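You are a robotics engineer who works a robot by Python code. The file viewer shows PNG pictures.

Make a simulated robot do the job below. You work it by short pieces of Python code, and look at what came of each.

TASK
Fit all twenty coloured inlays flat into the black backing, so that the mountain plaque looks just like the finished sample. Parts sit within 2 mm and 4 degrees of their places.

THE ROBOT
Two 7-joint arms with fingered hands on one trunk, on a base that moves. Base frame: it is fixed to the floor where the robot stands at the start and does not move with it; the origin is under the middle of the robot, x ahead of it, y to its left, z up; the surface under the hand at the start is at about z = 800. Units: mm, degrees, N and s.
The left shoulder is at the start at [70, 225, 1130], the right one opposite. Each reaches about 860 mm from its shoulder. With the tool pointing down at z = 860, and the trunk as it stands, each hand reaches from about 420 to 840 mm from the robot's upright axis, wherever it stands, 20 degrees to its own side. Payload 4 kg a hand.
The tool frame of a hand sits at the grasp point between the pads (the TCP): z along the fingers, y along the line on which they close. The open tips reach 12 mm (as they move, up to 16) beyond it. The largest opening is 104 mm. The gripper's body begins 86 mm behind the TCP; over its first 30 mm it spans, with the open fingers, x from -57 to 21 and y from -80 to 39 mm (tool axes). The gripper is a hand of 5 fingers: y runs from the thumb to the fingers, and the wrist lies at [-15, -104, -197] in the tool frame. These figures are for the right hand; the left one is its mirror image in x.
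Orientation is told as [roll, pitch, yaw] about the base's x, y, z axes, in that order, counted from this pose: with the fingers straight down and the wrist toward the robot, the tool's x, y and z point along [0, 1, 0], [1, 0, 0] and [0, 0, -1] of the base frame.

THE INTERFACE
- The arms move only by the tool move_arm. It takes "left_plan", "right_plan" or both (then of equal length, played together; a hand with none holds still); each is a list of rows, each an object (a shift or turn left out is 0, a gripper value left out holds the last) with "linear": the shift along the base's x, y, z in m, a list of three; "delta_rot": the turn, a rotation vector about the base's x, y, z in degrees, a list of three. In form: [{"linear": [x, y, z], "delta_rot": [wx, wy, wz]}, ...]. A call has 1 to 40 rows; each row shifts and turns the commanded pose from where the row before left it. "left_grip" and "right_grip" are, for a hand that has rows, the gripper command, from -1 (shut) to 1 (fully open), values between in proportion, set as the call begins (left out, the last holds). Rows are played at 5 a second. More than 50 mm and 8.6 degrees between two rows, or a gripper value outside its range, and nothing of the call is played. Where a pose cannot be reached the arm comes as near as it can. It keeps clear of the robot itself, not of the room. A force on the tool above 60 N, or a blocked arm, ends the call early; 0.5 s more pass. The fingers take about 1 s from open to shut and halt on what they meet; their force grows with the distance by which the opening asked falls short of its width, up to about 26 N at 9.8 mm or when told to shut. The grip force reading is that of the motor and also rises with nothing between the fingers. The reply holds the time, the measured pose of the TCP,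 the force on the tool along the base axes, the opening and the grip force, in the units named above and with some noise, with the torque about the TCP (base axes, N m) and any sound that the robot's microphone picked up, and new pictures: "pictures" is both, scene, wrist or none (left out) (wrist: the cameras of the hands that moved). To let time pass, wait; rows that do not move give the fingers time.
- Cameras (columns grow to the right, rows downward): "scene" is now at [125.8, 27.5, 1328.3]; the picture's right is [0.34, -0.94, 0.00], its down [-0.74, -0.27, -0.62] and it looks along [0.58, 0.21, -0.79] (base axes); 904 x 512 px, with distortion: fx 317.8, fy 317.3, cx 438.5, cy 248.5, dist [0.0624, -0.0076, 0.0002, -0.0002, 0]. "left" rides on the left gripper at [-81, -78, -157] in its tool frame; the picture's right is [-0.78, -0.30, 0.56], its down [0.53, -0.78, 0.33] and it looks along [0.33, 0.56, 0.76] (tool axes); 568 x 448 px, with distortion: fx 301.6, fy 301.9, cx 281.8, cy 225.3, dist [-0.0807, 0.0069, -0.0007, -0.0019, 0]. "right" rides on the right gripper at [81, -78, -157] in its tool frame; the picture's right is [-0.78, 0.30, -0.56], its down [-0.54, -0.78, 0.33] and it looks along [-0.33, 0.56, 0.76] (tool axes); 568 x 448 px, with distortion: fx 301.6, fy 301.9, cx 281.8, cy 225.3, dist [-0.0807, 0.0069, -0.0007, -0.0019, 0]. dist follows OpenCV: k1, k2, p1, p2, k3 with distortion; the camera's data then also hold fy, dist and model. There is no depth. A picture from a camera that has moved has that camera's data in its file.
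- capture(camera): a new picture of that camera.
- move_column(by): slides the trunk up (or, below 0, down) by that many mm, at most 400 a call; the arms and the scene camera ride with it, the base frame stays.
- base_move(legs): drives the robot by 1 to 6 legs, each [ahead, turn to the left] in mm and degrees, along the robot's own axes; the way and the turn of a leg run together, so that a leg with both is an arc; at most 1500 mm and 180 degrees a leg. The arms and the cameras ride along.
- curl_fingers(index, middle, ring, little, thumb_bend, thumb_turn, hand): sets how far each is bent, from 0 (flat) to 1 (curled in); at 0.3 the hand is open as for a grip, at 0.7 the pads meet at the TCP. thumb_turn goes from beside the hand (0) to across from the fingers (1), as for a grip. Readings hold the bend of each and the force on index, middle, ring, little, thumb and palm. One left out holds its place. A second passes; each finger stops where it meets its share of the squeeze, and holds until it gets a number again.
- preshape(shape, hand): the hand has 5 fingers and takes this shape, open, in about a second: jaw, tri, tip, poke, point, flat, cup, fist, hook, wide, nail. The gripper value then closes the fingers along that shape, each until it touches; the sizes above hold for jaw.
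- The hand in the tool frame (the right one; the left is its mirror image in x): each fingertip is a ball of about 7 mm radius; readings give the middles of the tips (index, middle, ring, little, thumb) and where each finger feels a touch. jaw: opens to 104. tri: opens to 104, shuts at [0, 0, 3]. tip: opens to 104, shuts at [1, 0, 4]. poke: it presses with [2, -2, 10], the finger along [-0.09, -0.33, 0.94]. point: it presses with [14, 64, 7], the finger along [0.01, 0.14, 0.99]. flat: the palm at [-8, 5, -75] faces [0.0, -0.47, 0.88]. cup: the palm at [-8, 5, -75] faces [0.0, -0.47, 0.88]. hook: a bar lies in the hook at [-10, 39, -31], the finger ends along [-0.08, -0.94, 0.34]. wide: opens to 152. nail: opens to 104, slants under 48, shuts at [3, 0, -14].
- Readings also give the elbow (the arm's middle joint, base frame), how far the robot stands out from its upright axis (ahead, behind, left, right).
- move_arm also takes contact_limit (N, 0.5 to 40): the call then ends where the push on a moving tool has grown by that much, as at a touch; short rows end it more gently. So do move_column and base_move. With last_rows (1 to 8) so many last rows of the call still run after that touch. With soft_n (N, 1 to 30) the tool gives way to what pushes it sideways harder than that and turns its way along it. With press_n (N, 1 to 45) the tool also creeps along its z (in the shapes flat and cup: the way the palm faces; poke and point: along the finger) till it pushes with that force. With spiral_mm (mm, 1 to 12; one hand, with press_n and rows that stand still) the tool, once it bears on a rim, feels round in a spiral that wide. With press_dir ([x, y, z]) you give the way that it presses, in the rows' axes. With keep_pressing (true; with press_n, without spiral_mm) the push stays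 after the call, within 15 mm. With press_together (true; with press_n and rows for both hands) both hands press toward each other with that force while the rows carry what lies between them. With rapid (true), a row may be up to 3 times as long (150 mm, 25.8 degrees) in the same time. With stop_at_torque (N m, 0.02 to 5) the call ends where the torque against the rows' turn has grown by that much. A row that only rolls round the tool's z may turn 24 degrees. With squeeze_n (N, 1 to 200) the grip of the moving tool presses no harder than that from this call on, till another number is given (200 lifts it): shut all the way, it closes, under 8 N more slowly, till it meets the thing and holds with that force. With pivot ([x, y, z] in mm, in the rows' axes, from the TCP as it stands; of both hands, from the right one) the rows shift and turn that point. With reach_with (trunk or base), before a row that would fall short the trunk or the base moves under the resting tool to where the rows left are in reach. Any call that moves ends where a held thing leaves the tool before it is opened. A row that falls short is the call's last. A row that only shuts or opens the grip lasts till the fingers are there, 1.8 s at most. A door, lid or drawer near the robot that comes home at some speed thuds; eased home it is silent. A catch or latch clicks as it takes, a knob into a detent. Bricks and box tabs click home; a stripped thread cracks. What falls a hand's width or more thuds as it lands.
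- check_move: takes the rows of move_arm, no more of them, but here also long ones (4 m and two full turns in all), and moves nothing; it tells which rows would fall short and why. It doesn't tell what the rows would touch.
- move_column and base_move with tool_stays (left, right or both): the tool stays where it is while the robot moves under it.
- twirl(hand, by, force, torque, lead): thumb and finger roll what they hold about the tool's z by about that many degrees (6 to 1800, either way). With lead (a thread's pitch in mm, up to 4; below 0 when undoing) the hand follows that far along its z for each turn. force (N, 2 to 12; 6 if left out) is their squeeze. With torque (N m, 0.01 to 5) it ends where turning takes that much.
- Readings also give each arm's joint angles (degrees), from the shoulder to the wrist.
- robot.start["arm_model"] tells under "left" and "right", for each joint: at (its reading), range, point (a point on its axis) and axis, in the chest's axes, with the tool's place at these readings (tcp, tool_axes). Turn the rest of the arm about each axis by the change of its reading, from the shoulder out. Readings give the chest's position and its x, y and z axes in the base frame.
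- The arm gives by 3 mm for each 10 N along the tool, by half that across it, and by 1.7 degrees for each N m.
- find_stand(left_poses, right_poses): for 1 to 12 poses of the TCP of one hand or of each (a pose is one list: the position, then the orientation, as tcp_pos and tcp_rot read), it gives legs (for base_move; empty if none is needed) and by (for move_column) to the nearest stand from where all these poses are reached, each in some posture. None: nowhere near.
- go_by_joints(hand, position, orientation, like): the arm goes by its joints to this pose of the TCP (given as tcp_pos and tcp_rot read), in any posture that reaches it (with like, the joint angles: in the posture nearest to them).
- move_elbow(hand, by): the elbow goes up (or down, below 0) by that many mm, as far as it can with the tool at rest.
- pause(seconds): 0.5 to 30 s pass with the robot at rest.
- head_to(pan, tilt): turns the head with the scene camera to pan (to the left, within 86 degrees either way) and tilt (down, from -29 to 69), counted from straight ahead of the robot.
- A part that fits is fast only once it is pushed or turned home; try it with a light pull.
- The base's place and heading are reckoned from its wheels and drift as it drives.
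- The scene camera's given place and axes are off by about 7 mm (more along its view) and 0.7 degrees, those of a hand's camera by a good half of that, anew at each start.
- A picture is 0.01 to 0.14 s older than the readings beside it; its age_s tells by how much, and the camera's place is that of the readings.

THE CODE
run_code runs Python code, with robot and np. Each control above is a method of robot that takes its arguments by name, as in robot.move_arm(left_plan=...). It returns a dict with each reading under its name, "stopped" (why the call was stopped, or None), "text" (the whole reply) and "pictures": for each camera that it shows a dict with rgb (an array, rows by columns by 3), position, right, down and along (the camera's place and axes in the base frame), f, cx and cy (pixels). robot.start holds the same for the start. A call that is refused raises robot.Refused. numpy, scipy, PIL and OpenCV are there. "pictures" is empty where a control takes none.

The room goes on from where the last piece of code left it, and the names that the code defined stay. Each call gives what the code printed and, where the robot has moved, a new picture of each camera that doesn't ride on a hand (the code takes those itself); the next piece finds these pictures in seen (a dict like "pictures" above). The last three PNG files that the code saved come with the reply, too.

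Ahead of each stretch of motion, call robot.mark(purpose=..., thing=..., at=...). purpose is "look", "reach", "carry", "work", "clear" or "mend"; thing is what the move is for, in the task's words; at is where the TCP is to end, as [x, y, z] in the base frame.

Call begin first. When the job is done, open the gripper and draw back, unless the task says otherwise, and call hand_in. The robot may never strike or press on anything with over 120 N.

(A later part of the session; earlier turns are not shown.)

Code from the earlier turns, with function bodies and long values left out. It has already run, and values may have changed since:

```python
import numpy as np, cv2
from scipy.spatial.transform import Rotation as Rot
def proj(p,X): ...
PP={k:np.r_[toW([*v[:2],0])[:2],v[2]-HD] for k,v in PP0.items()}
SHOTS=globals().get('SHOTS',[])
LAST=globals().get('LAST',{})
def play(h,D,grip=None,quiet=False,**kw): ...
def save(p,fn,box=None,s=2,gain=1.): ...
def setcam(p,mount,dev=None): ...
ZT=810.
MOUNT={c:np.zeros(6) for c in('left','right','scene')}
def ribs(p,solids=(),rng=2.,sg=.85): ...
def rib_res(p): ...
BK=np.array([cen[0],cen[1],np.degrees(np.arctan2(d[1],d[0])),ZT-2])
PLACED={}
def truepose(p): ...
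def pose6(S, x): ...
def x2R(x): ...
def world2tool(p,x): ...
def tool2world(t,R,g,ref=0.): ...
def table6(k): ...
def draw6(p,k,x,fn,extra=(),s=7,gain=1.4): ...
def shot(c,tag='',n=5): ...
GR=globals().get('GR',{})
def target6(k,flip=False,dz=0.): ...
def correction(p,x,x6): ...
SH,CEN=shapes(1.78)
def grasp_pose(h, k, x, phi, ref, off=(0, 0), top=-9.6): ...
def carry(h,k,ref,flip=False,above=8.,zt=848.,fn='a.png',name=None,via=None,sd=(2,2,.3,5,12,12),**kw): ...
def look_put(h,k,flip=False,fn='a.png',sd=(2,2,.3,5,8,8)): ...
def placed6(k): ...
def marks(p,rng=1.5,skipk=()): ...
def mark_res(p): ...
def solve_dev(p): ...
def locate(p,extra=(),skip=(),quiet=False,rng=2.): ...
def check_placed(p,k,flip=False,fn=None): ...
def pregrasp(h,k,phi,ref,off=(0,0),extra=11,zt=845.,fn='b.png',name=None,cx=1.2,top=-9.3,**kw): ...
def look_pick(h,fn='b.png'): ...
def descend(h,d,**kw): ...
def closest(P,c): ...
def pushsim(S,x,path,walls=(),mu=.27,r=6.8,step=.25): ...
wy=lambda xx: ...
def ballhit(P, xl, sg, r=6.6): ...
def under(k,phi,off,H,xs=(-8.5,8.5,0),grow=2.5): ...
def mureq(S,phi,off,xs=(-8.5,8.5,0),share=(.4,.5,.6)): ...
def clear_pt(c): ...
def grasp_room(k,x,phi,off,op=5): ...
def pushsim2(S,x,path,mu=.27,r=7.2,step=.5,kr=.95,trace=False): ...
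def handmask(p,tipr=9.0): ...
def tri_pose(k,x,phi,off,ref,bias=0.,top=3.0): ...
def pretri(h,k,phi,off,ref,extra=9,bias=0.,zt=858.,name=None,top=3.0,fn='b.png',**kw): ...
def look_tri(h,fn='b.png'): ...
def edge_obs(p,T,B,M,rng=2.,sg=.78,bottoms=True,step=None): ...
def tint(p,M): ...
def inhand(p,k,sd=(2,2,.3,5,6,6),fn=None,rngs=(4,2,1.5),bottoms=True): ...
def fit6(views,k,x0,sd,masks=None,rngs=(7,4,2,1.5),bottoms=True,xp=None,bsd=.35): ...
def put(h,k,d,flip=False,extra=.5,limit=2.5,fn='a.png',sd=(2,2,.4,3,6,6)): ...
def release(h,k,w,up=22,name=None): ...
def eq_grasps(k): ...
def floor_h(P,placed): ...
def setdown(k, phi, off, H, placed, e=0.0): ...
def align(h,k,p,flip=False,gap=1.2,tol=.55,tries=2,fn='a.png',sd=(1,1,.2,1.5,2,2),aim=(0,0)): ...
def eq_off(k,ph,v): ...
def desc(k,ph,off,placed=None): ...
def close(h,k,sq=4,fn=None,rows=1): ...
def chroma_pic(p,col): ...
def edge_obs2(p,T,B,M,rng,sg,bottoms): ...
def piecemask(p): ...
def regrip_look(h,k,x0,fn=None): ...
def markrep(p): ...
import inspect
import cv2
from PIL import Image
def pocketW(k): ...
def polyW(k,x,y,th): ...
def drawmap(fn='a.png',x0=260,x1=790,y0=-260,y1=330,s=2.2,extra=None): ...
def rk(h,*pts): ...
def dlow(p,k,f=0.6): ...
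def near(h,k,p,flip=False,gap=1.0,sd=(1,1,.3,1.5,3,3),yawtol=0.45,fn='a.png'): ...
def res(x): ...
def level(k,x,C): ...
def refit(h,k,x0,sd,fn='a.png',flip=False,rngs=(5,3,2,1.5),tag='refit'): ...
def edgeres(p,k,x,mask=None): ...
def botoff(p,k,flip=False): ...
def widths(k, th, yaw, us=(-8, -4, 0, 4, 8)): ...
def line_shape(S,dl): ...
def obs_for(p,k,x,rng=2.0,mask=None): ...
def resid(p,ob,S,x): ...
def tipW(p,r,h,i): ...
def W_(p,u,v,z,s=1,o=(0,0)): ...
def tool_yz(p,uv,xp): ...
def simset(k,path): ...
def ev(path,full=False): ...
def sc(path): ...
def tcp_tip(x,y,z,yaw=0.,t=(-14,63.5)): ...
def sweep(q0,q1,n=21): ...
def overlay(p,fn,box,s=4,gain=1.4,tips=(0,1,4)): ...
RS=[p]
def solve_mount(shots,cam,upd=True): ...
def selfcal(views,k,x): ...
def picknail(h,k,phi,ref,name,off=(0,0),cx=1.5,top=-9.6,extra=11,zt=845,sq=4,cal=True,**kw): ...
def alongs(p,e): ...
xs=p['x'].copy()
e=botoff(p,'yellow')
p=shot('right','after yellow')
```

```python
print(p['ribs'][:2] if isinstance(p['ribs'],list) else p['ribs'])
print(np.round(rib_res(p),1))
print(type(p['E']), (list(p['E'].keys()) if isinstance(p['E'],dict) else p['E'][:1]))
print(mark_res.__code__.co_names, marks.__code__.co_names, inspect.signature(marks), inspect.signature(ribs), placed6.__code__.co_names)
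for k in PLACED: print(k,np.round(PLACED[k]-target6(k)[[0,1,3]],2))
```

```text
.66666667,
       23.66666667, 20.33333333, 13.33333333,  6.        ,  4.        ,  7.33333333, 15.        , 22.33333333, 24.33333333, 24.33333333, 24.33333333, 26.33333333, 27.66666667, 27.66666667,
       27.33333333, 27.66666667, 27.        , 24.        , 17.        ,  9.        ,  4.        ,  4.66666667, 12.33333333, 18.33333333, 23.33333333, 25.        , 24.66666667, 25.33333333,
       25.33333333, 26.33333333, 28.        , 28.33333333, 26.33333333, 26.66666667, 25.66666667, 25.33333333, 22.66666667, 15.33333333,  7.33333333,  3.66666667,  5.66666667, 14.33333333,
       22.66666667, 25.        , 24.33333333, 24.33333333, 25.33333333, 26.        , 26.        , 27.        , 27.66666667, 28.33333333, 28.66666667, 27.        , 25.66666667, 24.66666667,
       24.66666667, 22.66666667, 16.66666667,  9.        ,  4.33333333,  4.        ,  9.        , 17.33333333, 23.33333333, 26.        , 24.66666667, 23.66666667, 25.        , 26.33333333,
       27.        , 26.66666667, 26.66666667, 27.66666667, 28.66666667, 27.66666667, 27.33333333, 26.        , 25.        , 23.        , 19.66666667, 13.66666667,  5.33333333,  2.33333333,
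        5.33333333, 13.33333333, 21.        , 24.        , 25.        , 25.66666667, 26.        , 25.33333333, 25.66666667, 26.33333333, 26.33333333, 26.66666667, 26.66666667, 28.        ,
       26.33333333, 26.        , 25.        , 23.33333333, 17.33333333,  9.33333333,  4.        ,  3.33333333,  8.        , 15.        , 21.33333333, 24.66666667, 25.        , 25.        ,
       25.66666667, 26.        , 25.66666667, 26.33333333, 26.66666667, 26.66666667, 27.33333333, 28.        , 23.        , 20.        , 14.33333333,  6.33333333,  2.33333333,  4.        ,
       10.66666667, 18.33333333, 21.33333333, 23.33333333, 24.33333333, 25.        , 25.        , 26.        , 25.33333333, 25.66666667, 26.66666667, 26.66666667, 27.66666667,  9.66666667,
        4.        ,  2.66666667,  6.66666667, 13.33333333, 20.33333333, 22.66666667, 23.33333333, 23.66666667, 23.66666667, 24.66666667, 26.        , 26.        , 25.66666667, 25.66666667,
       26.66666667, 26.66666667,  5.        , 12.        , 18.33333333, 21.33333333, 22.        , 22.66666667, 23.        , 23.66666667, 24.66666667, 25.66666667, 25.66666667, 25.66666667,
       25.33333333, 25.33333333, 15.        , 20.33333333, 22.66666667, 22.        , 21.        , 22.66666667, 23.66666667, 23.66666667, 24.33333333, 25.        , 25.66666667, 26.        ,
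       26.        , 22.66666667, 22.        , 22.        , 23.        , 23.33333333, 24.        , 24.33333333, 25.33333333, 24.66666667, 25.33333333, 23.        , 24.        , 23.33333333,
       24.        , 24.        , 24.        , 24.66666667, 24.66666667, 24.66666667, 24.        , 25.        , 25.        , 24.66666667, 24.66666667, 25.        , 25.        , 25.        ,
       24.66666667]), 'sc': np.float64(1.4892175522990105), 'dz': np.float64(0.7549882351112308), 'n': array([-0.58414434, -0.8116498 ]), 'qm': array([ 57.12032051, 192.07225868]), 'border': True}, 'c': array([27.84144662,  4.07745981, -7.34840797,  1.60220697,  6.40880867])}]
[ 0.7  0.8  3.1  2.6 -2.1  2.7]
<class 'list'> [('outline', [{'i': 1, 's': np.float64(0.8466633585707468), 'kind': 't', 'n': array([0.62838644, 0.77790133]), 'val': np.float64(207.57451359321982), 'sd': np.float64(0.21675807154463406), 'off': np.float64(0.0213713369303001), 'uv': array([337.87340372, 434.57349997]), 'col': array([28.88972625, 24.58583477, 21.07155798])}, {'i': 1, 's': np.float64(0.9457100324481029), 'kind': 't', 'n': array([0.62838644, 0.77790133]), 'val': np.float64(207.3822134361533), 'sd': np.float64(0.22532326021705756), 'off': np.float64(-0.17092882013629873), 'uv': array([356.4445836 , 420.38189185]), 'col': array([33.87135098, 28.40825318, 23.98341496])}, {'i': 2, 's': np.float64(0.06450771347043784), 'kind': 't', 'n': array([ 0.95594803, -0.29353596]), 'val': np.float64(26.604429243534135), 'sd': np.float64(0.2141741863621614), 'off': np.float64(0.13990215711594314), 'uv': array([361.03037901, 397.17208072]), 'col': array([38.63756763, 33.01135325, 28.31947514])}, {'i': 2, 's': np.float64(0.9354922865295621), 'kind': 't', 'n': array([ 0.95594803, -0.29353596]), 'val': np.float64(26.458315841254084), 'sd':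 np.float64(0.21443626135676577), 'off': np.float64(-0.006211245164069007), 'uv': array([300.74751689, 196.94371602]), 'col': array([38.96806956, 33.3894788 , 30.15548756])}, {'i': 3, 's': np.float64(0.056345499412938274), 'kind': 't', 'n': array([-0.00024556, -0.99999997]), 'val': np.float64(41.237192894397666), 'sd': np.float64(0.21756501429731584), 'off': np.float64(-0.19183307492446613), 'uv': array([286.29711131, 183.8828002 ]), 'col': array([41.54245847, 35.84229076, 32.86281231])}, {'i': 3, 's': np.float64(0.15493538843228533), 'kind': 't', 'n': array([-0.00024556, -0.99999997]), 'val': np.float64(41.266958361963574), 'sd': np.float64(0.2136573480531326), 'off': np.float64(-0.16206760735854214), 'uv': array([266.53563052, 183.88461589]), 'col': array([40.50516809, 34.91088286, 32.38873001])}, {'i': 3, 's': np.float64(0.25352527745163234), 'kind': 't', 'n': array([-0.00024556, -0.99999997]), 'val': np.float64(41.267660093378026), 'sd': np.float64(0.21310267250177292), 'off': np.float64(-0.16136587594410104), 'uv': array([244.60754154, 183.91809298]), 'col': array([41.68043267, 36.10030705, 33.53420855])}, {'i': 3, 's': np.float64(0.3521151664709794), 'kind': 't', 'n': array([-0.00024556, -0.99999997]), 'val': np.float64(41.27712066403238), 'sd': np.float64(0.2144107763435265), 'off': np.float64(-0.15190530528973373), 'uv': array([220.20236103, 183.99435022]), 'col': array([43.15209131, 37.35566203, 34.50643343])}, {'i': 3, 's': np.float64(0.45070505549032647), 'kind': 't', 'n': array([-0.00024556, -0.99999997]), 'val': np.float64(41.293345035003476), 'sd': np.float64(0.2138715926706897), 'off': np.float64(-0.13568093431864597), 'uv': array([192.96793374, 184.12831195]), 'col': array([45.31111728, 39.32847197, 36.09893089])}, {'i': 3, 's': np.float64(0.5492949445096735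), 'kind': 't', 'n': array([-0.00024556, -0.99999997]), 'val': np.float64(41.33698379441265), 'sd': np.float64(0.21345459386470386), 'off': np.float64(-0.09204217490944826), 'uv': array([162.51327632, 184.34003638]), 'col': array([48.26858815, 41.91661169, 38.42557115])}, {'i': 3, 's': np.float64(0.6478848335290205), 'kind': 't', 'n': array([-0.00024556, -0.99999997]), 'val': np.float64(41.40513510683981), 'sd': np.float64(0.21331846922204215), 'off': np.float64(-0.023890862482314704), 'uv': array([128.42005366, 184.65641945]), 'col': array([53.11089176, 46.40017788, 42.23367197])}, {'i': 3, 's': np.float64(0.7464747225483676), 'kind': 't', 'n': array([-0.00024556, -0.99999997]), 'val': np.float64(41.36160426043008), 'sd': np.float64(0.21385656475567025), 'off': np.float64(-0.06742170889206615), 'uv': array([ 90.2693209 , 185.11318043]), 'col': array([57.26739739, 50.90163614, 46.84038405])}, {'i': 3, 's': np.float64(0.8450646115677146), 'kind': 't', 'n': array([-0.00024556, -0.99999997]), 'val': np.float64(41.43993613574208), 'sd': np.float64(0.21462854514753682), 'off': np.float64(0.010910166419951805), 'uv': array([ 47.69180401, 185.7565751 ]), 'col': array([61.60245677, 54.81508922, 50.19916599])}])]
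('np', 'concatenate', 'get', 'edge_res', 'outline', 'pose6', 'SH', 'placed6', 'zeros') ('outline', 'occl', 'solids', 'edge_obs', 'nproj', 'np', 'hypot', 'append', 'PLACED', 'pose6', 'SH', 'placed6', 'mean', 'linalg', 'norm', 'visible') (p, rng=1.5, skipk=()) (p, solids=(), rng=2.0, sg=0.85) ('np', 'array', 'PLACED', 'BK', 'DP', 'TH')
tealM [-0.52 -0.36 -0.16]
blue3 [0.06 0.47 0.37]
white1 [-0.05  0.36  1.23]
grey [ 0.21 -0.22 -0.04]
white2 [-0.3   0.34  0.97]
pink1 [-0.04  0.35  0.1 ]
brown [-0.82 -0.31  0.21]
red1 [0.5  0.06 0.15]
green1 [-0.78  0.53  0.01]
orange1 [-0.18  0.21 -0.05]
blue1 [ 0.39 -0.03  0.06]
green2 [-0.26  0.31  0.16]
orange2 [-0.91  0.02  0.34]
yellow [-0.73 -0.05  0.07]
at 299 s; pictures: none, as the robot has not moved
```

```python
print('A as teal1, right, place 182:',rk('right',[438,-212,845,73.5],[438,-212,800.4,73.5],[438,-212,845,73.5],[466,18,845,182.5],[466,18,813,182.5])[:260])
print('B -70:',rk('right',[530,-185,845,-70],[530,-185,800.4,-70],[530,-185,845,-70],[466,18,845,2.5],[466,18,813,2.5])[:260])
print('B 110:',rk('right',[530,-185,845,110],[530,-185,800.4,110],[530,-185,845,110],[469,-93,845,2.5],[469,-93,813,2.5])[:260])
for y_ in (101,90,80): print('pink2',y_,rk('right',[703,-164,845,y_],[703,-164,800.4,y_])[:260])
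save(p,'a.png',(220,280,380,410),7,1.7); print(p['tips'])
```

```text
A as teal1, right, place 182: every row is in reach
right fingertips at the last pose, as now bent (base frame): [[592.0, 171.0, 827.0], [623.0, 171.0, 860.0], [632.0, 184.0, 869.0], [637.0, 194.0, 875.0], [640.0, 153.0, 828.0]]
B -70: every row is in reach
right fingertips at the last pose, as now bent (base frame): [[641.0, 157.0, 827.0], [610.0, 157.0, 860.0], [601.0, 143.0, 869.0], [596.0, 133.0, 875.0], [593.0, 175.0, 828.0]]
B 110: every row is in reach
right fingertips at the last pose, as now bent (base frame): [[599.0, 54.0, 827.0], [568.0, 54.0, 860.0], [560.0, 40.0, 869.0], [555.0, 30.0, 875.0], [552.0, 72.0, 828.0]]
pink2 101 right hand would fall short: row 1, 2 (row 1: the arm is stretched; short by 29.0 mm and 6.0 degrees; no clear posture reaches the last pose from here; it does with the base 100.0 mm ahead and 0.0 to the left; it does with the tool turned by [-6.0, -29.0, 0.0]
pink2 90 right hand would fall short: row 1, 2 (row 1: the arm is stretched; short by 12.0 mm and 2.0 degrees; no clear posture reaches the last pose from here; it does with the base 100.0 mm ahead and 0.0 to the left; it does with the tool turned by [-12.0, -28.0, 0.0
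pink2 80 every row is in reach
right fingertips at the last pose, as now bent (base frame): [[774.0, -75.0, 814.0], [767.0, -106.0, 847.0], [778.0, -117.0, 856.0], [787.0, -124.0, 862.0], [746.0, -118.0, 815.0]]
[[  2.2  25.1 -13.9]
 [ -9.2  -4.3 -46.5]
 [-25.   -6.9 -55.9]
 [-35.5  -8.2 -61.3]
 [  1.9 -25.7 -15.4]]
at 299 s; pictures: scene, a.png
```

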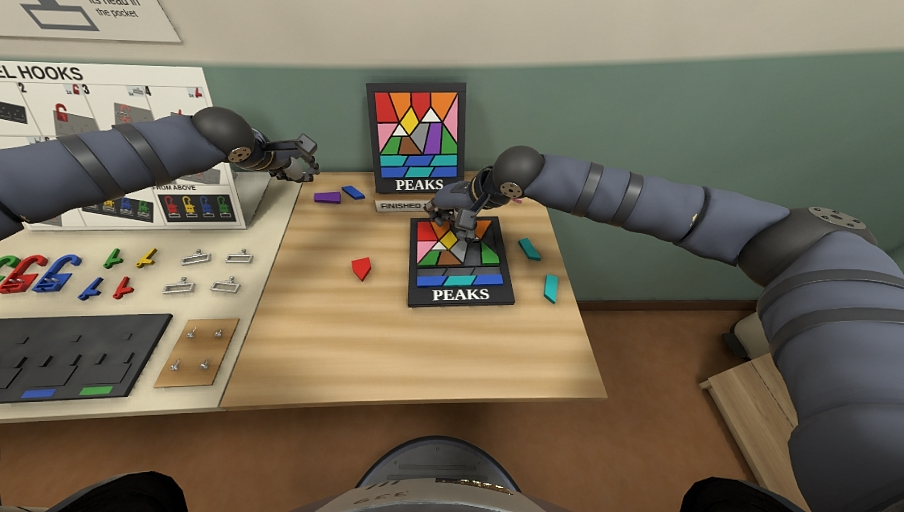

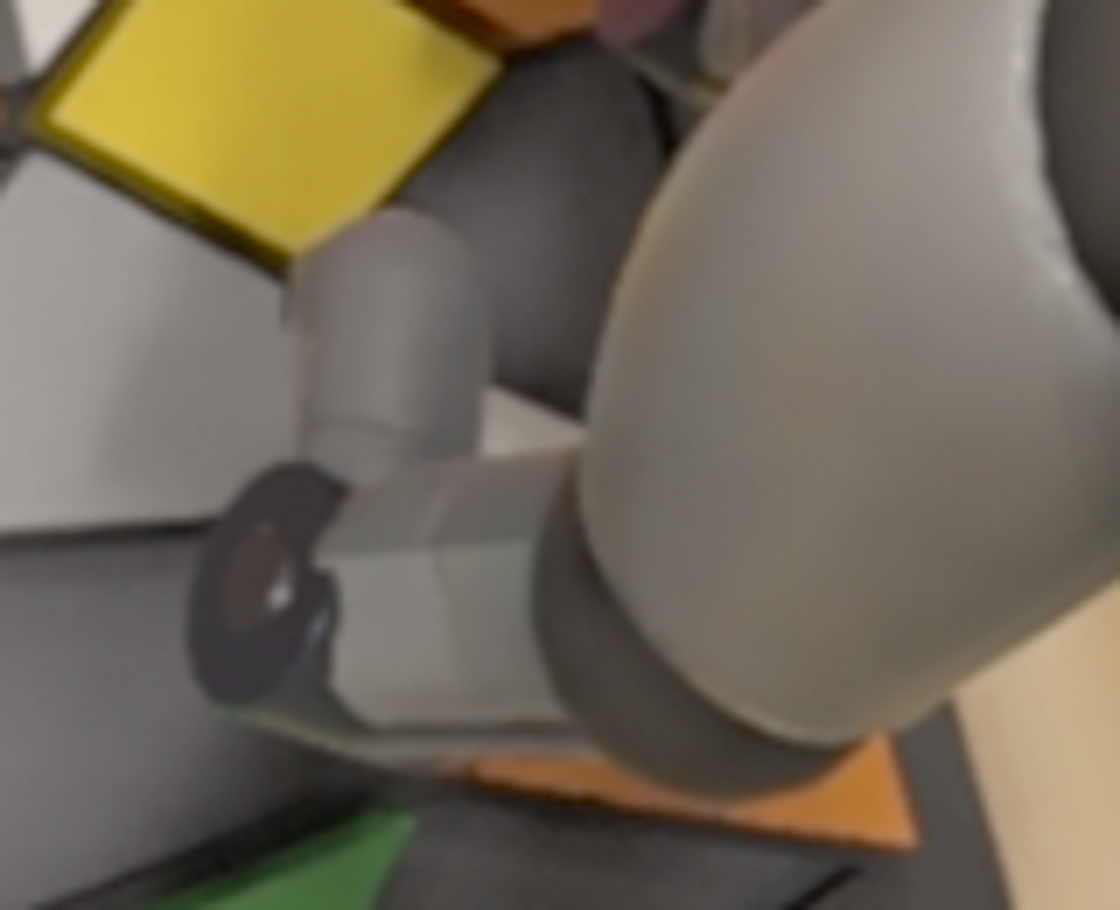

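```python
def col(s,P3):
    u=proj(s,np.array([P3],float))[0]; H_,W__=s['rgb'].shape[:2]
    if not(4<u[0]<W__-4 and 4<u[1]<H_-4): return None
    if s.get('mask') is not None and s['cam']!='scene':
        pass
    i,j=int(round(u[1])),int(round(u[0])); return s['rgb'][i-1:i+2,j-1:j+2].reshape(-1,3).mean(0)
def isteal(c): return c is not None and c[1]>1.8*c[0] and c[2]>1.7*c[0]
n=0
for s in SHOTS[::-1]:
    a=col(s,[*PP['teal1'][:2],ZT]); b=col(s,[*PP['teal3'][:2],ZT]); m=col(s,[*PLACED['tealM'][:2],820.3])
    if isteal(a) and isteal(b):
        print(s['cam'],s['tag'],np.round(a),np.round(b),np.round(m) if isteal(m) else None); n+=1
        if n>14: break
ps=shot('scene','s'); save(ps,'a.png',(360,70,580,330),4.5,1.0)
```

```text
right after green2 [ 53. 146. 141.] [22. 84. 80.] [ 52. 148. 144.]
scene s [ 54. 174. 169.] [ 31. 127. 122.] [ 31. 109. 107.]
left after orange1 [ 49. 168. 161.] [ 31. 120. 113.] [ 82. 184. 177.]
left grip orange1 [ 39. 156. 149.] [ 32. 114. 107.] None
left grip orange1 [ 38. 153. 146.] [ 31. 112. 105.] None
left pre orange1 [ 39. 159. 152.] [ 32. 115. 108.] None
left after red1 [ 44. 156. 149.] [ 29. 112. 105.] [ 65. 168. 161.]
scene s [ 54. 173. 168.] [23. 86. 80.] [ 32. 100.  98.]
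left grip white1 [ 50. 161. 154.] [ 45. 119. 110.] [ 45. 165. 159.]
left pre white1 [ 47. 161. 154.] [ 39. 116. 108.] [ 46. 165. 159.]
left pre white1 [ 48. 161. 153.] [ 40. 119. 111.] [ 45. 165. 159.]
left after blue3 [ 48. 142. 135.] [ 30. 115. 108.] None
left down blue3 [ 46. 148. 141.] [ 29. 114. 107.] None
left over blue3 [ 42. 141. 133.] [ 28. 109. 103.] None
left grip blue3 [ 77. 155. 144.] [ 59. 115. 105.] [ 54. 162. 154.]
at 299 s; pictures: a.png
```

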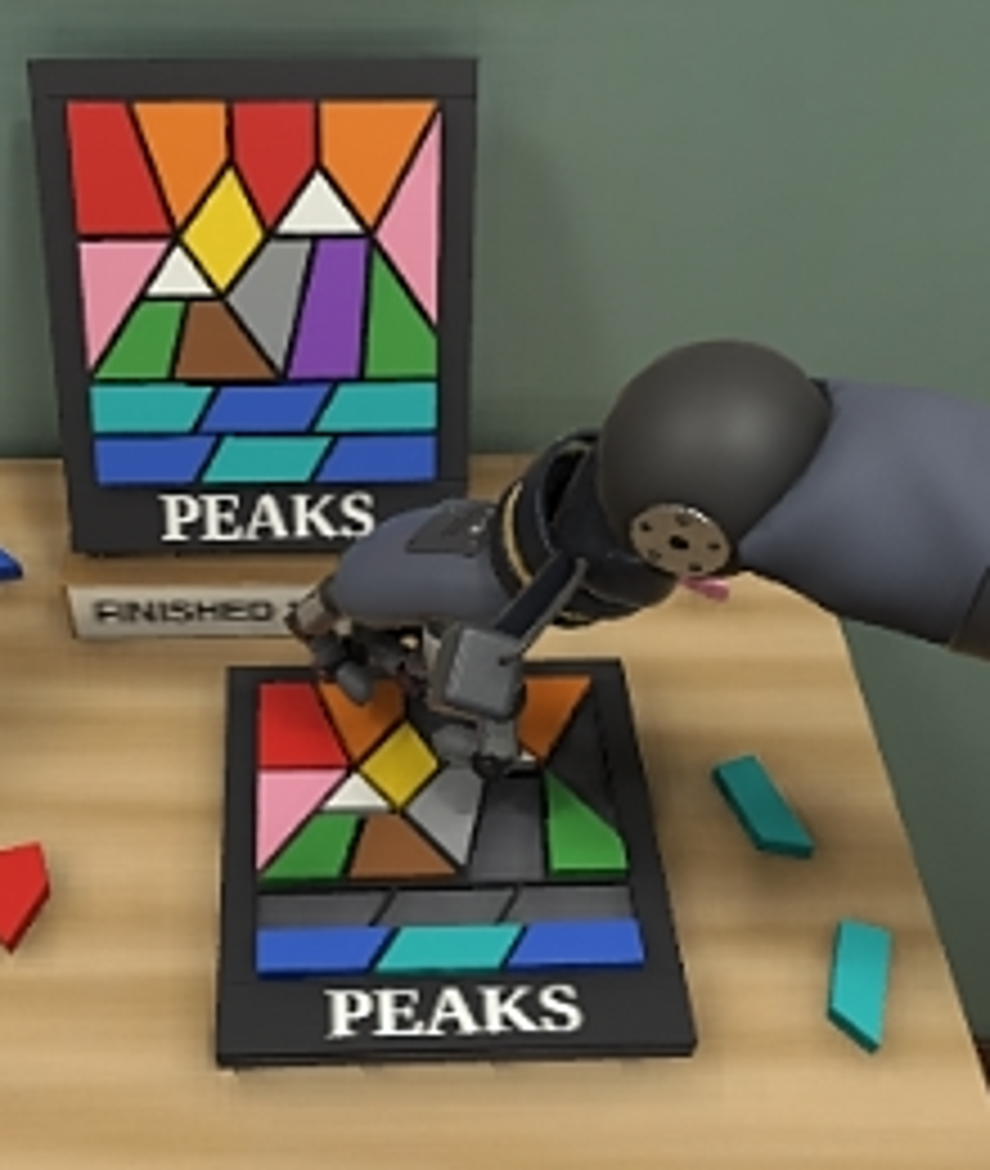

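```python
def crop(s,k,half=42,sc=5,gain=1.2,line=True):
    x=table6(k); u=proj(s,x[None,:3])[0]; x0,y0=int(u[0])-half,int(u[1])-half
    im=cv2.copyMakeBorder(s['rgb'],half*2,half*2,half*2,half*2,cv2.BORDER_CONSTANT)[y0+2*half:y0+4*half,x0+2*half:x0+4*half]
    im=np.clip(cv2.resize(im.astype(np.float32),None,fx=sc,fy=sc,interpolation=cv2.INTER_CUBIC)*gain,0,255).astype(np.uint8).copy()
    if line:
        q=(proj(s,pose6(SH[k],x)[0])-[x0,y0]+.5)*sc
        for a in q: cv2.circle(im,(int(a[0]),int(a[1])),2,(255,0,0),-1)
    cv2.putText(im,s['cam']+' '+s['tag'],(4,14),0,.5,(255,255,255),1); return im
tags=['pre yellow','grip yellow','after orange1','pre orange1','after green2','r way']
ims=[]
for t in tags:
    s=[a for a in SHOTS if a.get('tag')==t]
    if s: ims.append(crop(s[-1],'teal3'))
while len(ims)<6: ims.append(ims[0]*0)
Image.fromarray(np.vstack([np.hstack(ims[:3]),np.hstack(ims[3:6])])).save('a.png')
s=[a for a in SHOTS if a.get('tag')=='pre yellow'][-1]; save(s,'b.png',s=2)
```

```text
at 299 s; pictures: a.png, b.png
```

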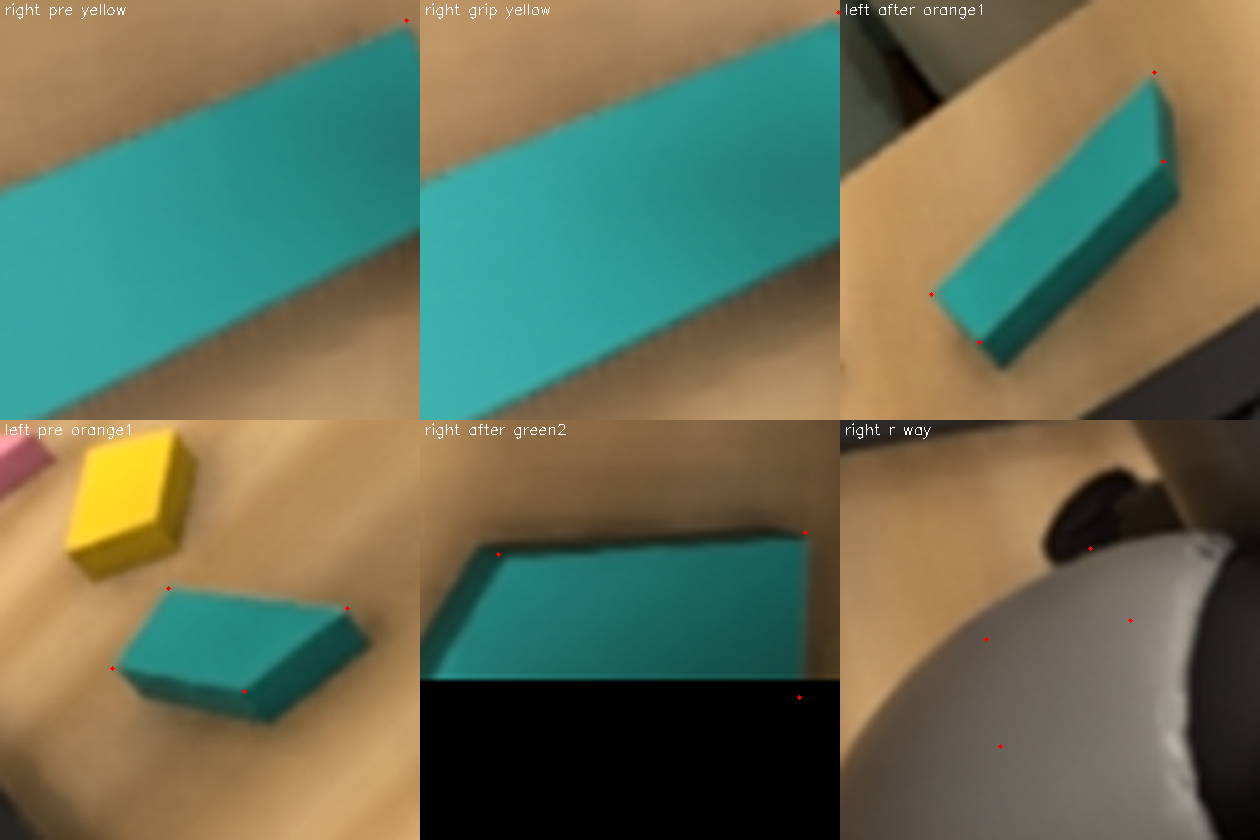

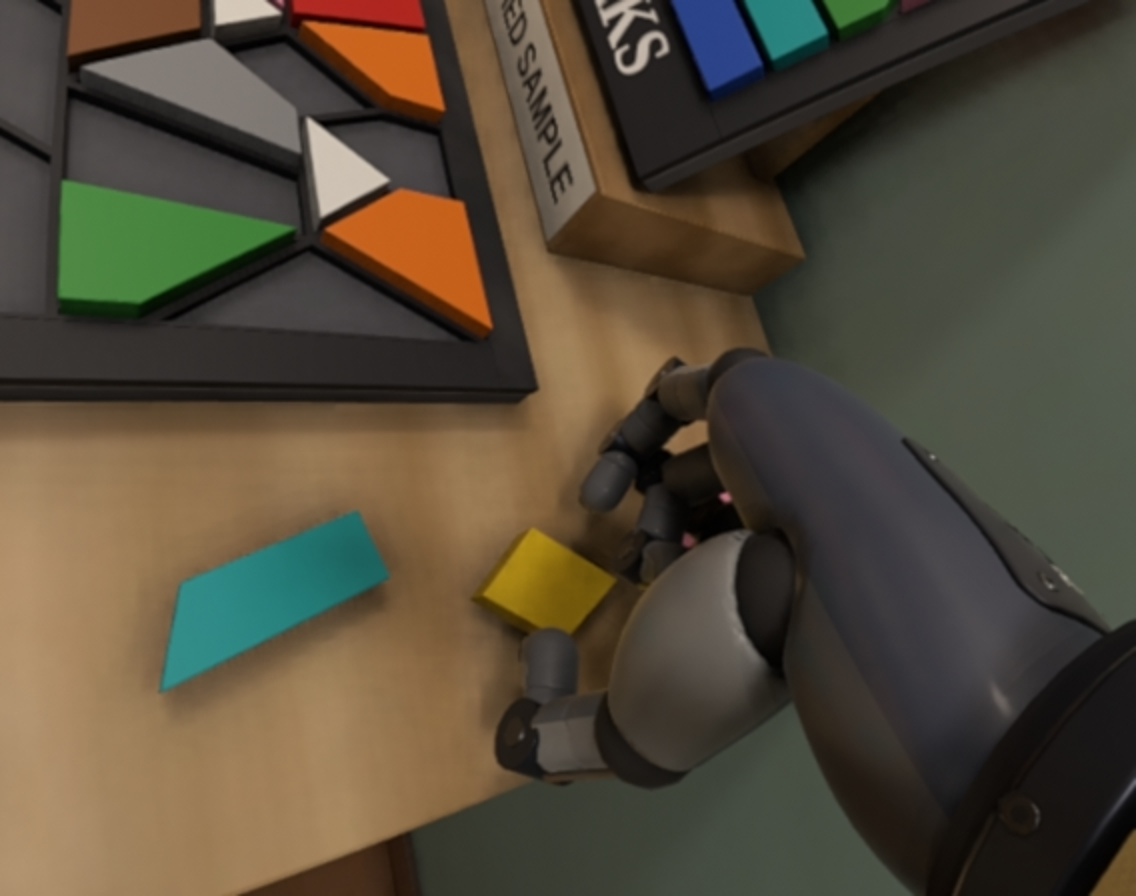

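```python
a_,b_=np.array(PP['teal1'],float),np.array(PP['teal3'],float)
PP['teal3']=a_+[0,0,180]; PP['teal1']=b_+[0,0,180]
print(np.round(np.array(SH['teal1'])+np.roll(np.array(SH['teal3']),2,0),2).tolist())
def contacts(r,h):
    t=r.get(h+'_touch'); return np.array([t[0],t[4]],float)
def mstart(p,k,g0,C,angs=(-20,-13,-6,0,6,13,20),sd=(.8,.8,.4,1.5,2.5,2.5),flip=False,fn='a.png'):
    tp,tR=truepose(p)[:2]; ax=C[0]-C[1]; ax/=np.linalg.norm(ax); c=C.mean(0); M_=piecemask(p); out=[]
    for a in angs:
        Ra=Rot.from_rotvec(ax*np.radians(a)).as_matrix(); g=(Ra@(g0[0]-c)+c,Ra@g0[1])
        x0=tool2world(tp,tR,g,BK[2]+(180 if flip else 0))
        try: x,info=fit6([p],k,x0,sd,masks=[M_],rngs=(3,2,1.5))
        except Exception as e: continue
        pr=np.sum(((x-x0)/np.array(sd))**2); n=max(info['n'],1)
        out.append((info['rms']**2+pr/n-0.06*n,a,x,info))
    out.sort(key=lambda o:o[0])
    for o in out[:3]: print(' cand',round(o[0],2),o[1],np.round(o[2],2),o[3]['n'],o[3]['rms'],o[3]['edges'],o[3]['bias'])
    p['x']=out[0][2]; p['g']=world2tool(p,p['x']); p['d']=correction(p,p['x'],target6(k,flip))
    t=np.array(pose6(SH[k],target6(k,flip))); draw6(p,k,p['x'],fn,extra=[t[1]+[0,0,4]])
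    e=botoff(p,k,flip); alongs(p,e); return p
q,w=grasp_pose('right','teal3',table6('teal3'),90,73,top=-9.6); print(q,w)
p=picknail('right','teal3',90,73,'right teal',cx=1.2,extra=10,zt=848); RS.append(p); G0_=GR['right']; C_=contacts(LAST['r'],'right') if LAST['r'].get('right_touch') else None
```

```text
[[0.0, 0.0], [0.0, 0.0], [-0.01, -0.0], [-0.0, -0.0]]
[ 437.06814092 -210.60188034  800.41081477   73.48941341] 20.335027829819722
t301.4 right tcp [ 436.9 -212.1  813.7] rpy [-0.3 -0.1 73.5] cmd [ 436.9 -210.5  813.    73.5] F [-0.1 -0.9 -0.5] w 31.1 gf 0.0 tips [2.0, 23.5, -13.9] [2.8, -23.1, -15.2] ff [0.1, 0.1, 0.1, 0.0, 0.0, 0.0] stop None
    {"right joints allow a turn about the tool's z of": [160.0, -170.0]}
locate dev [ 0.15 -0.23  0.22  0.05  0.03  0.  ] sd [0.24 0.25 0.29] ribs 2 0.5 edges 22 0.57 {} true-cmd [-0.03 -1.15  1.11] [-0.26 -0.28  0.04]
pick teal3 [ 0.35  0.07 -0.19] {'n': 20, 'rms': 0.82, 'sd': array([0.11, 0.06, 0.05, 0.18, 0.05, 0.05]), 'edges': [0, 1, 2, 3], 'bias': -0.02}
to go [  0.39   1.22 -13.69  -0.24] width 20.3
selfcal teal3 [[0.29, -0.12], [-0.05, 0.06], [-0.02, -0.08], [-0.28, 0.13]] 13.2 9.1
t302.7 right tcp [ 436.6 -208.8  798.3] rpy [-0.3 -0.2 73.5] cmd [ 437.3 -209.3  798.6   73.5] F [ 0.3 -0.4  0.6] w 31.1 gf 0.0 tips [2.0, 23.5, -13.9] [2.8, -23.1, -15.2] ff [0.1, 0.0, 0.1, 0.0, 0.0, 0.1] stop None
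    {"right joints allow a turn about the tool's z of": [160.0, -170.0]}
t304.2 right tcp [ 437.1 -208.4  800. ] rpy [-0.4 -0.2 73.6] cmd [ 437.3 -209.3  798.6   73.5] F [-0.4 -0.9  2. ] w 14.8 gf 3.9 tips [3.7, 14.0, -12.8] [3.5, -16.5, -13.9] ff [4.6, 0.0, 0.0, 0.0, 5.9, 0.0] stop None
    {'right_mean force': [-0.23, -0.08, 0.86], 'right_touch': [[1.0, 8.9, -8.9], None, None, None, [0.5, -11.3, -9.2]], "right joints allow a turn about the tool's z of": [160.0, -170.0]}
[[3.7, 14.0, -12.8], [-10.1, -4.0, -52.4]]
locate dev [ 0.33 -0.7   0.36  0.08  0.01 -0.04] sd [0.25 0.33 0.29] ribs 1 0.23 edges 17 0.78 {} true-cmd [-0.15  0.41  1.9 ] [-0.36 -0.33  0.09]
gripped teal3 [ 0.29  1.5   0.    0.53 -0.   -0.04] {'n': 8, 'rms': 0.3, 'sd': array([0.19, 0.09, 0.05, 0.29, 0.4 , 0.39]), 'edges': [0, 1, 3], 'bias': 0.0} in tool [-1.66 -1.28 -9.5 ]
at 304 s; pictures: scene, c.png, b.png
```

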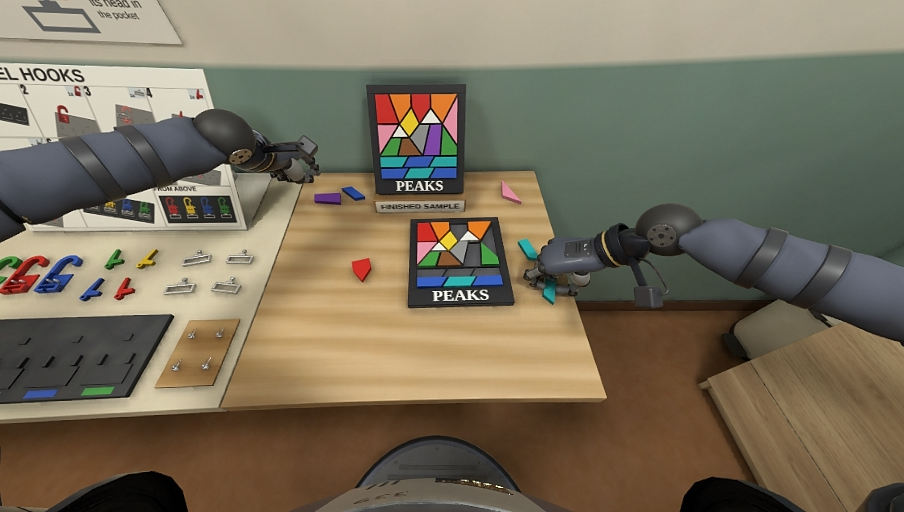

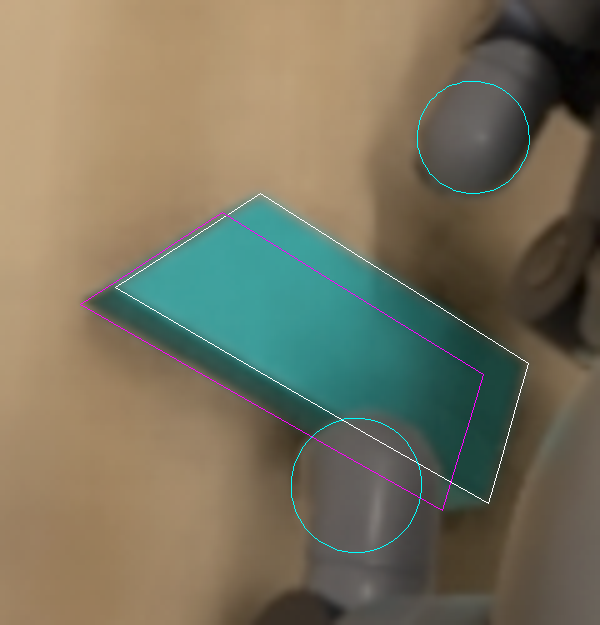

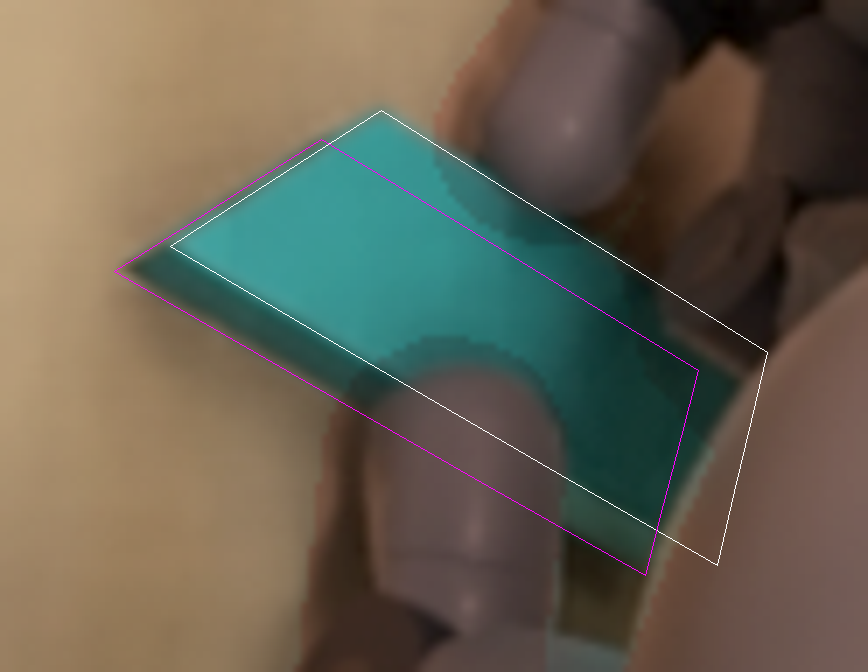

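```python
p=carry('right','teal3',2.5,zt=846,above=13,name='right teal',sd=(1.2,1.2,.8,2,8,8)); RS.append(p)
C_=contacts(LAST['r'],'right'); C_[:,0]=C_[:,0].mean(); C_[:,2]=-7.5; print(C_)
G0_=(G0_[0]+[0,0,.9],G0_[1])
p=mstart(p,'teal3',G0_,C_)
```

```text
t307.8 right tcp [470.3 -92.2 824.6] rpy [-0.4 -0.1  2.2] cmd [470.7 -91.2 824.1   2.2] F [ 0.8  0.1 -0.1] w 13.5 gf 4.2 tips [3.7, 14.0, -12.8] [3.4, -15.9, -14.9] ff [3.7, 0.0, 0.0, 0.0, 3.6, 0.0] stop None
    {'right_touch': [[-1.1, 9.2, -8.0], None, None, None, [-0.9, -11.4, -7.1]], "right joints allow a turn about the tool's z of": [90.0, -240.0]}
locate dev [ 0.92  0.64 -0.    0.03 -0.01  0.06] sd [0.06 0.04 0.1 ] ribs 5 1.61 edges 122 1.22 {} true-cmd [0.99 0.08 0.63] [-0.41 -0.14 -0.01]
held [468.43 -91.62 833.07 -87.05  -4.4   -1.89] change [-2.    1.18 -0.87  0.52 -4.31 -2.08] {'n': 9, 'rms': 1.22, 'sd': array([0.35, 0.4 , 0.7 , 0.55, 1.74, 1.63]), 'edges': [0, 1, 3], 'bias': -0.12}
to go [  1.04  -1.35 -12.76  -0.5 ] in tool [-0.4  -3.24 -8.34]
[[ -1.    9.2  -7.5]
 [ -1.  -11.4  -7.5]]
 cand -0.47 -20 [470.47 -91.85 833.44 -87.47 -22.08  -0.51] 12 0.39 [0, 1, 3] 0.1
 cand 0.39 -13 [470.46 -91.89 833.36 -86.36 -18.92  -0.14] 11 0.65 [0, 1, 3] 0.06
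 cand 1.14 13 [470.79 -92.3  833.24 -87.37  11.06  -3.4 ] 8 1.04 [0, 1, 2, 3] 0.64
[[1.09, -4.09, 6.52], [1.1, -4.99, 2.02], [1.08, -0.77, 23.67], [1.08, -0.79, 23.41]]
tool x [-4.13 -5.03 -0.81 -0.83] tool y [0.94 0.91 1.05 1.05] ux [-0.04  1.  ] uy [1.   0.04]
at 308 s; pictures: scene, a.png
```

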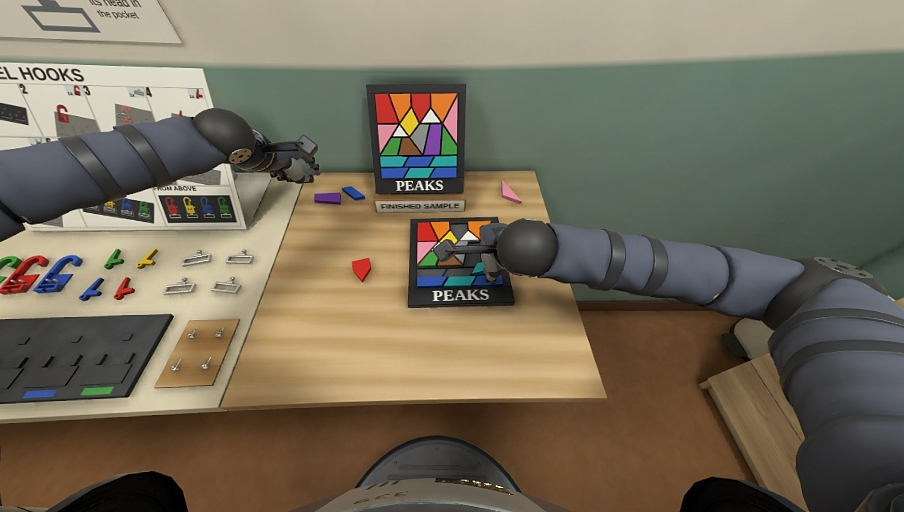

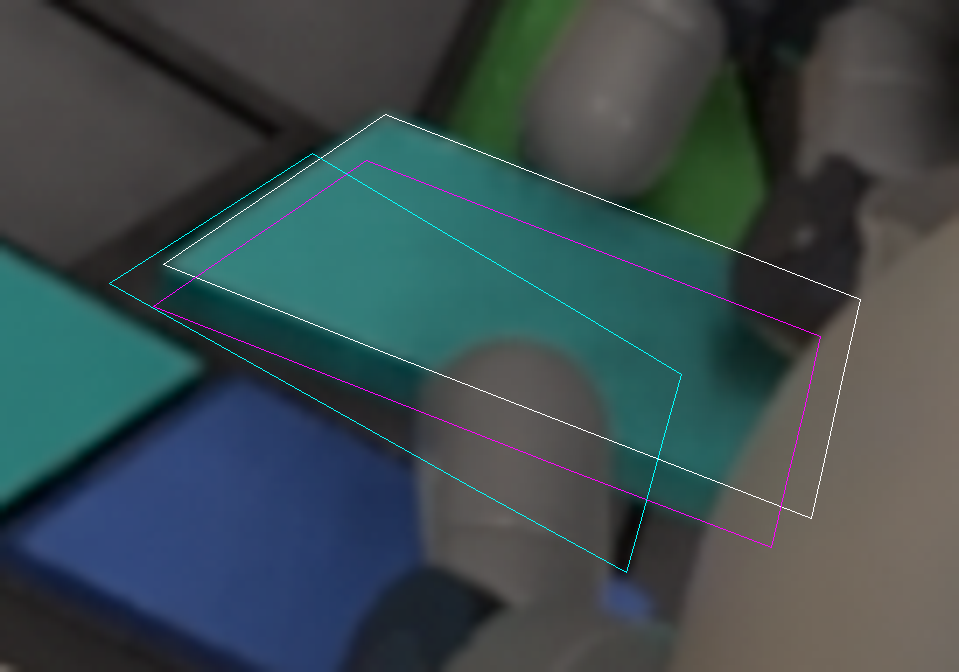

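```python
def look2(h,k,g0,C,angs,flip=False,sd=(.8,.8,.4,1.5,2.5,2.5)):
    p=shot(h,'over '+k); p['mask']=handmask(p); setcam(p,MOUNT[h],np.zeros(6)); tp,tR=truepose(p)[:2]
    xg=tool2world(tp,tR,GR[h],BK[2]+(180 if flip else 0)); locate(p,extra=[pose6(SH[k],xg)])
    p=mstart(p,k,g0,C,angs=angs,flip=flip,sd=sd); GR[h]=p['g']; print('tcp z',round(truepose(p)[0][2],2)); return p
GR['right']=p['g']; Gt=p['g']
r=play('right',[[-.7,-.35,-1,0],[-.2,-.1,-1.7,0],[0,0,-1.7,0],[0,0,-1.6,0],[0,0,0,0]],contact_limit=2.5)
p=look2('right','teal3',Gt,C_,(3,6,9,12)); RS.append(p)
```

```text
t309.5 right tcp [468.7 -91.3 818.8] rpy [-0.3 -0.1  2.2] cmd [468.7 -91.3 818.8   2.2] F [ 0.9 -0.7  0. ] w 13.5 gf 4.1 tips [3.7, 14.0, -12.8] [3.4, -15.9, -14.9] ff [4.6, 0.0, 0.0, 0.0, 3.9, 0.0] stop stopped in row 5 (right hand): the force on the tool changed by as much as was asked; the commanded pose now lies on the row's line, as far along as the tool got
    {'right_touch': [[-0.2, 9.1, -7.2], None, None, None, [-0.3, -11.2, -7.0]], "right joints allow a turn about the tool's z of": [90.0, -240.0]}
locate dev [ 1.21 -0.4   0.38  0.01 -0.05  0.07] sd [0.06 0.04 0.1 ] ribs 5 1.71 edges 117 1.01 {} true-cmd [ 1.5  -0.    0.69] [-0.37 -0.15  0.02]
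 cand -0.12 6 [469.1  -92.09 828.34 -87.81 -16.09   2.47] 11 0.64 [0, 1, 3] 0.18
 cand -0.06 9 [469.08 -92.07 828.33 -87.46 -15.11   2.72] 11 0.64 [0, 1, 3] 0.19
 cand 0.01 3 [469.11 -92.09 828.36 -88.16 -17.05   2.31] 11 0.68 [0, 1, 3] 0.17
[[-0.83, -2.78, 2.56], [-0.83, -3.02, 0.22], [-0.74, -0.79, 16.08], [-0.76, -1.05, 14.91]]
tool x [-2.75 -2.99 -0.76 -1.02] tool y [-0.94 -0.94 -0.77 -0.8 ] ux [-0.04  1.  ] uy [1.   0.04]
tcp z 819.49
at 310 s; pictures: scene, a.png
```

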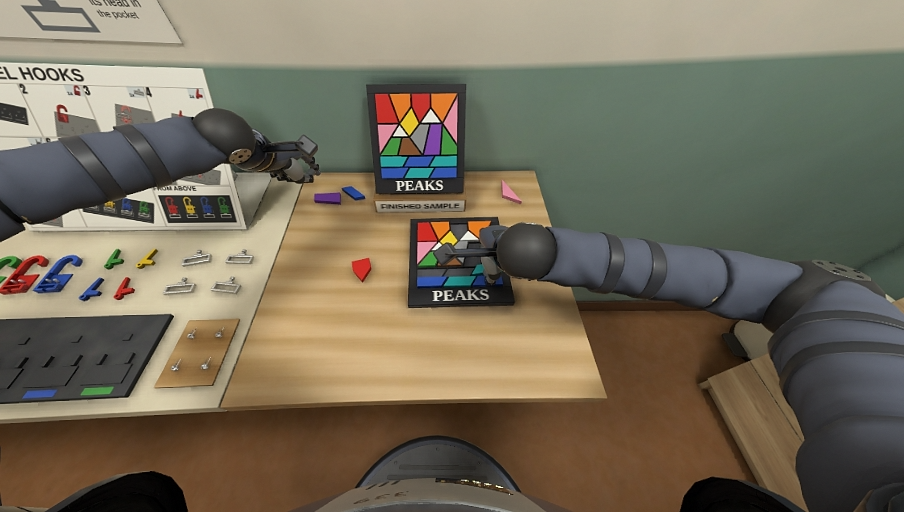

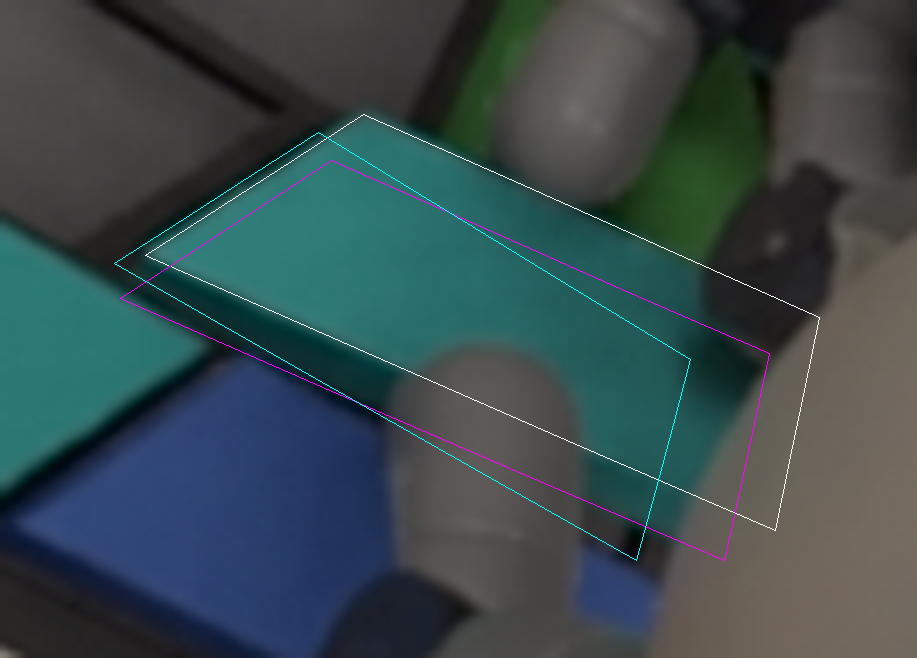

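```python
Gt=p['g']
r=play('right',[[.4,0,-.8,0],[.1,0,-1.5,0],[0,0,-1.4,0],[0,0,-1.2,0],[0,0,-.8,0],[0,0,0,0]],contact_limit=3)
p=look2('right','teal3',Gt,C_,(3,6,9,12,15)); RS.append(p)
```

```text
t311.1 right tcp [470.1 -91.1 815.1] rpy [-0.3 -0.1  2.2] cmd [470.1 -91.1 815.1   2.2] F [0.1 0.7 0.5] w 13.8 gf 4.2 tips [4.7, 13.8, -12.7] [2.8, -15.6, -14.7] ff [5.3, 0.0, 0.0, 0.0, 5.2, 0.0] stop stopped in row 6 (right hand): the force on the tool changed by as much as was asked; the commanded pose now lies on the row's line, as far along as the tool got
    {'right_touch': [[-0.8, 8.8, -7.4], None, None, None, [0.3, -11.3, -7.1]], "right joints allow a turn about the tool's z of": [90.0, -240.0]}
locate dev [ 0.37 -0.04  0.34  0.03 -0.01  0.03] sd [0.06 0.04 0.09] ribs 5 1.54 edges 119 1.08 {} true-cmd [0.1  0.26 0.4 ] [-0.33 -0.15  0.06]
 cand 0.02 9 [468.58 -91.45 824.4  -88.85  -6.33   3.49] 12 0.77 [0, 1, 3] 0.38
 cand 0.11 12 [468.58 -91.4  824.38 -88.61  -5.73   3.6 ] 12 0.81 [0, 1, 3] 0.39
 cand 0.13 6 [468.59 -91.48 824.41 -89.08  -6.91   3.35] 12 0.76 [0, 1, 3] 0.35
[[-1.13, 0.02, 1.4], [-0.86, 0.48, 1.32], [-1.97, 0.79, 7.61], [-1.99, 0.25, 6.28]]
tool x [0.06 0.51 0.87 0.33] tool y [-1.13 -0.84 -1.94 -1.98] ux [-0.04  1.  ] uy [1.   0.04]
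tcp z 815.5
at 311 s; pictures: scene, a.png
```

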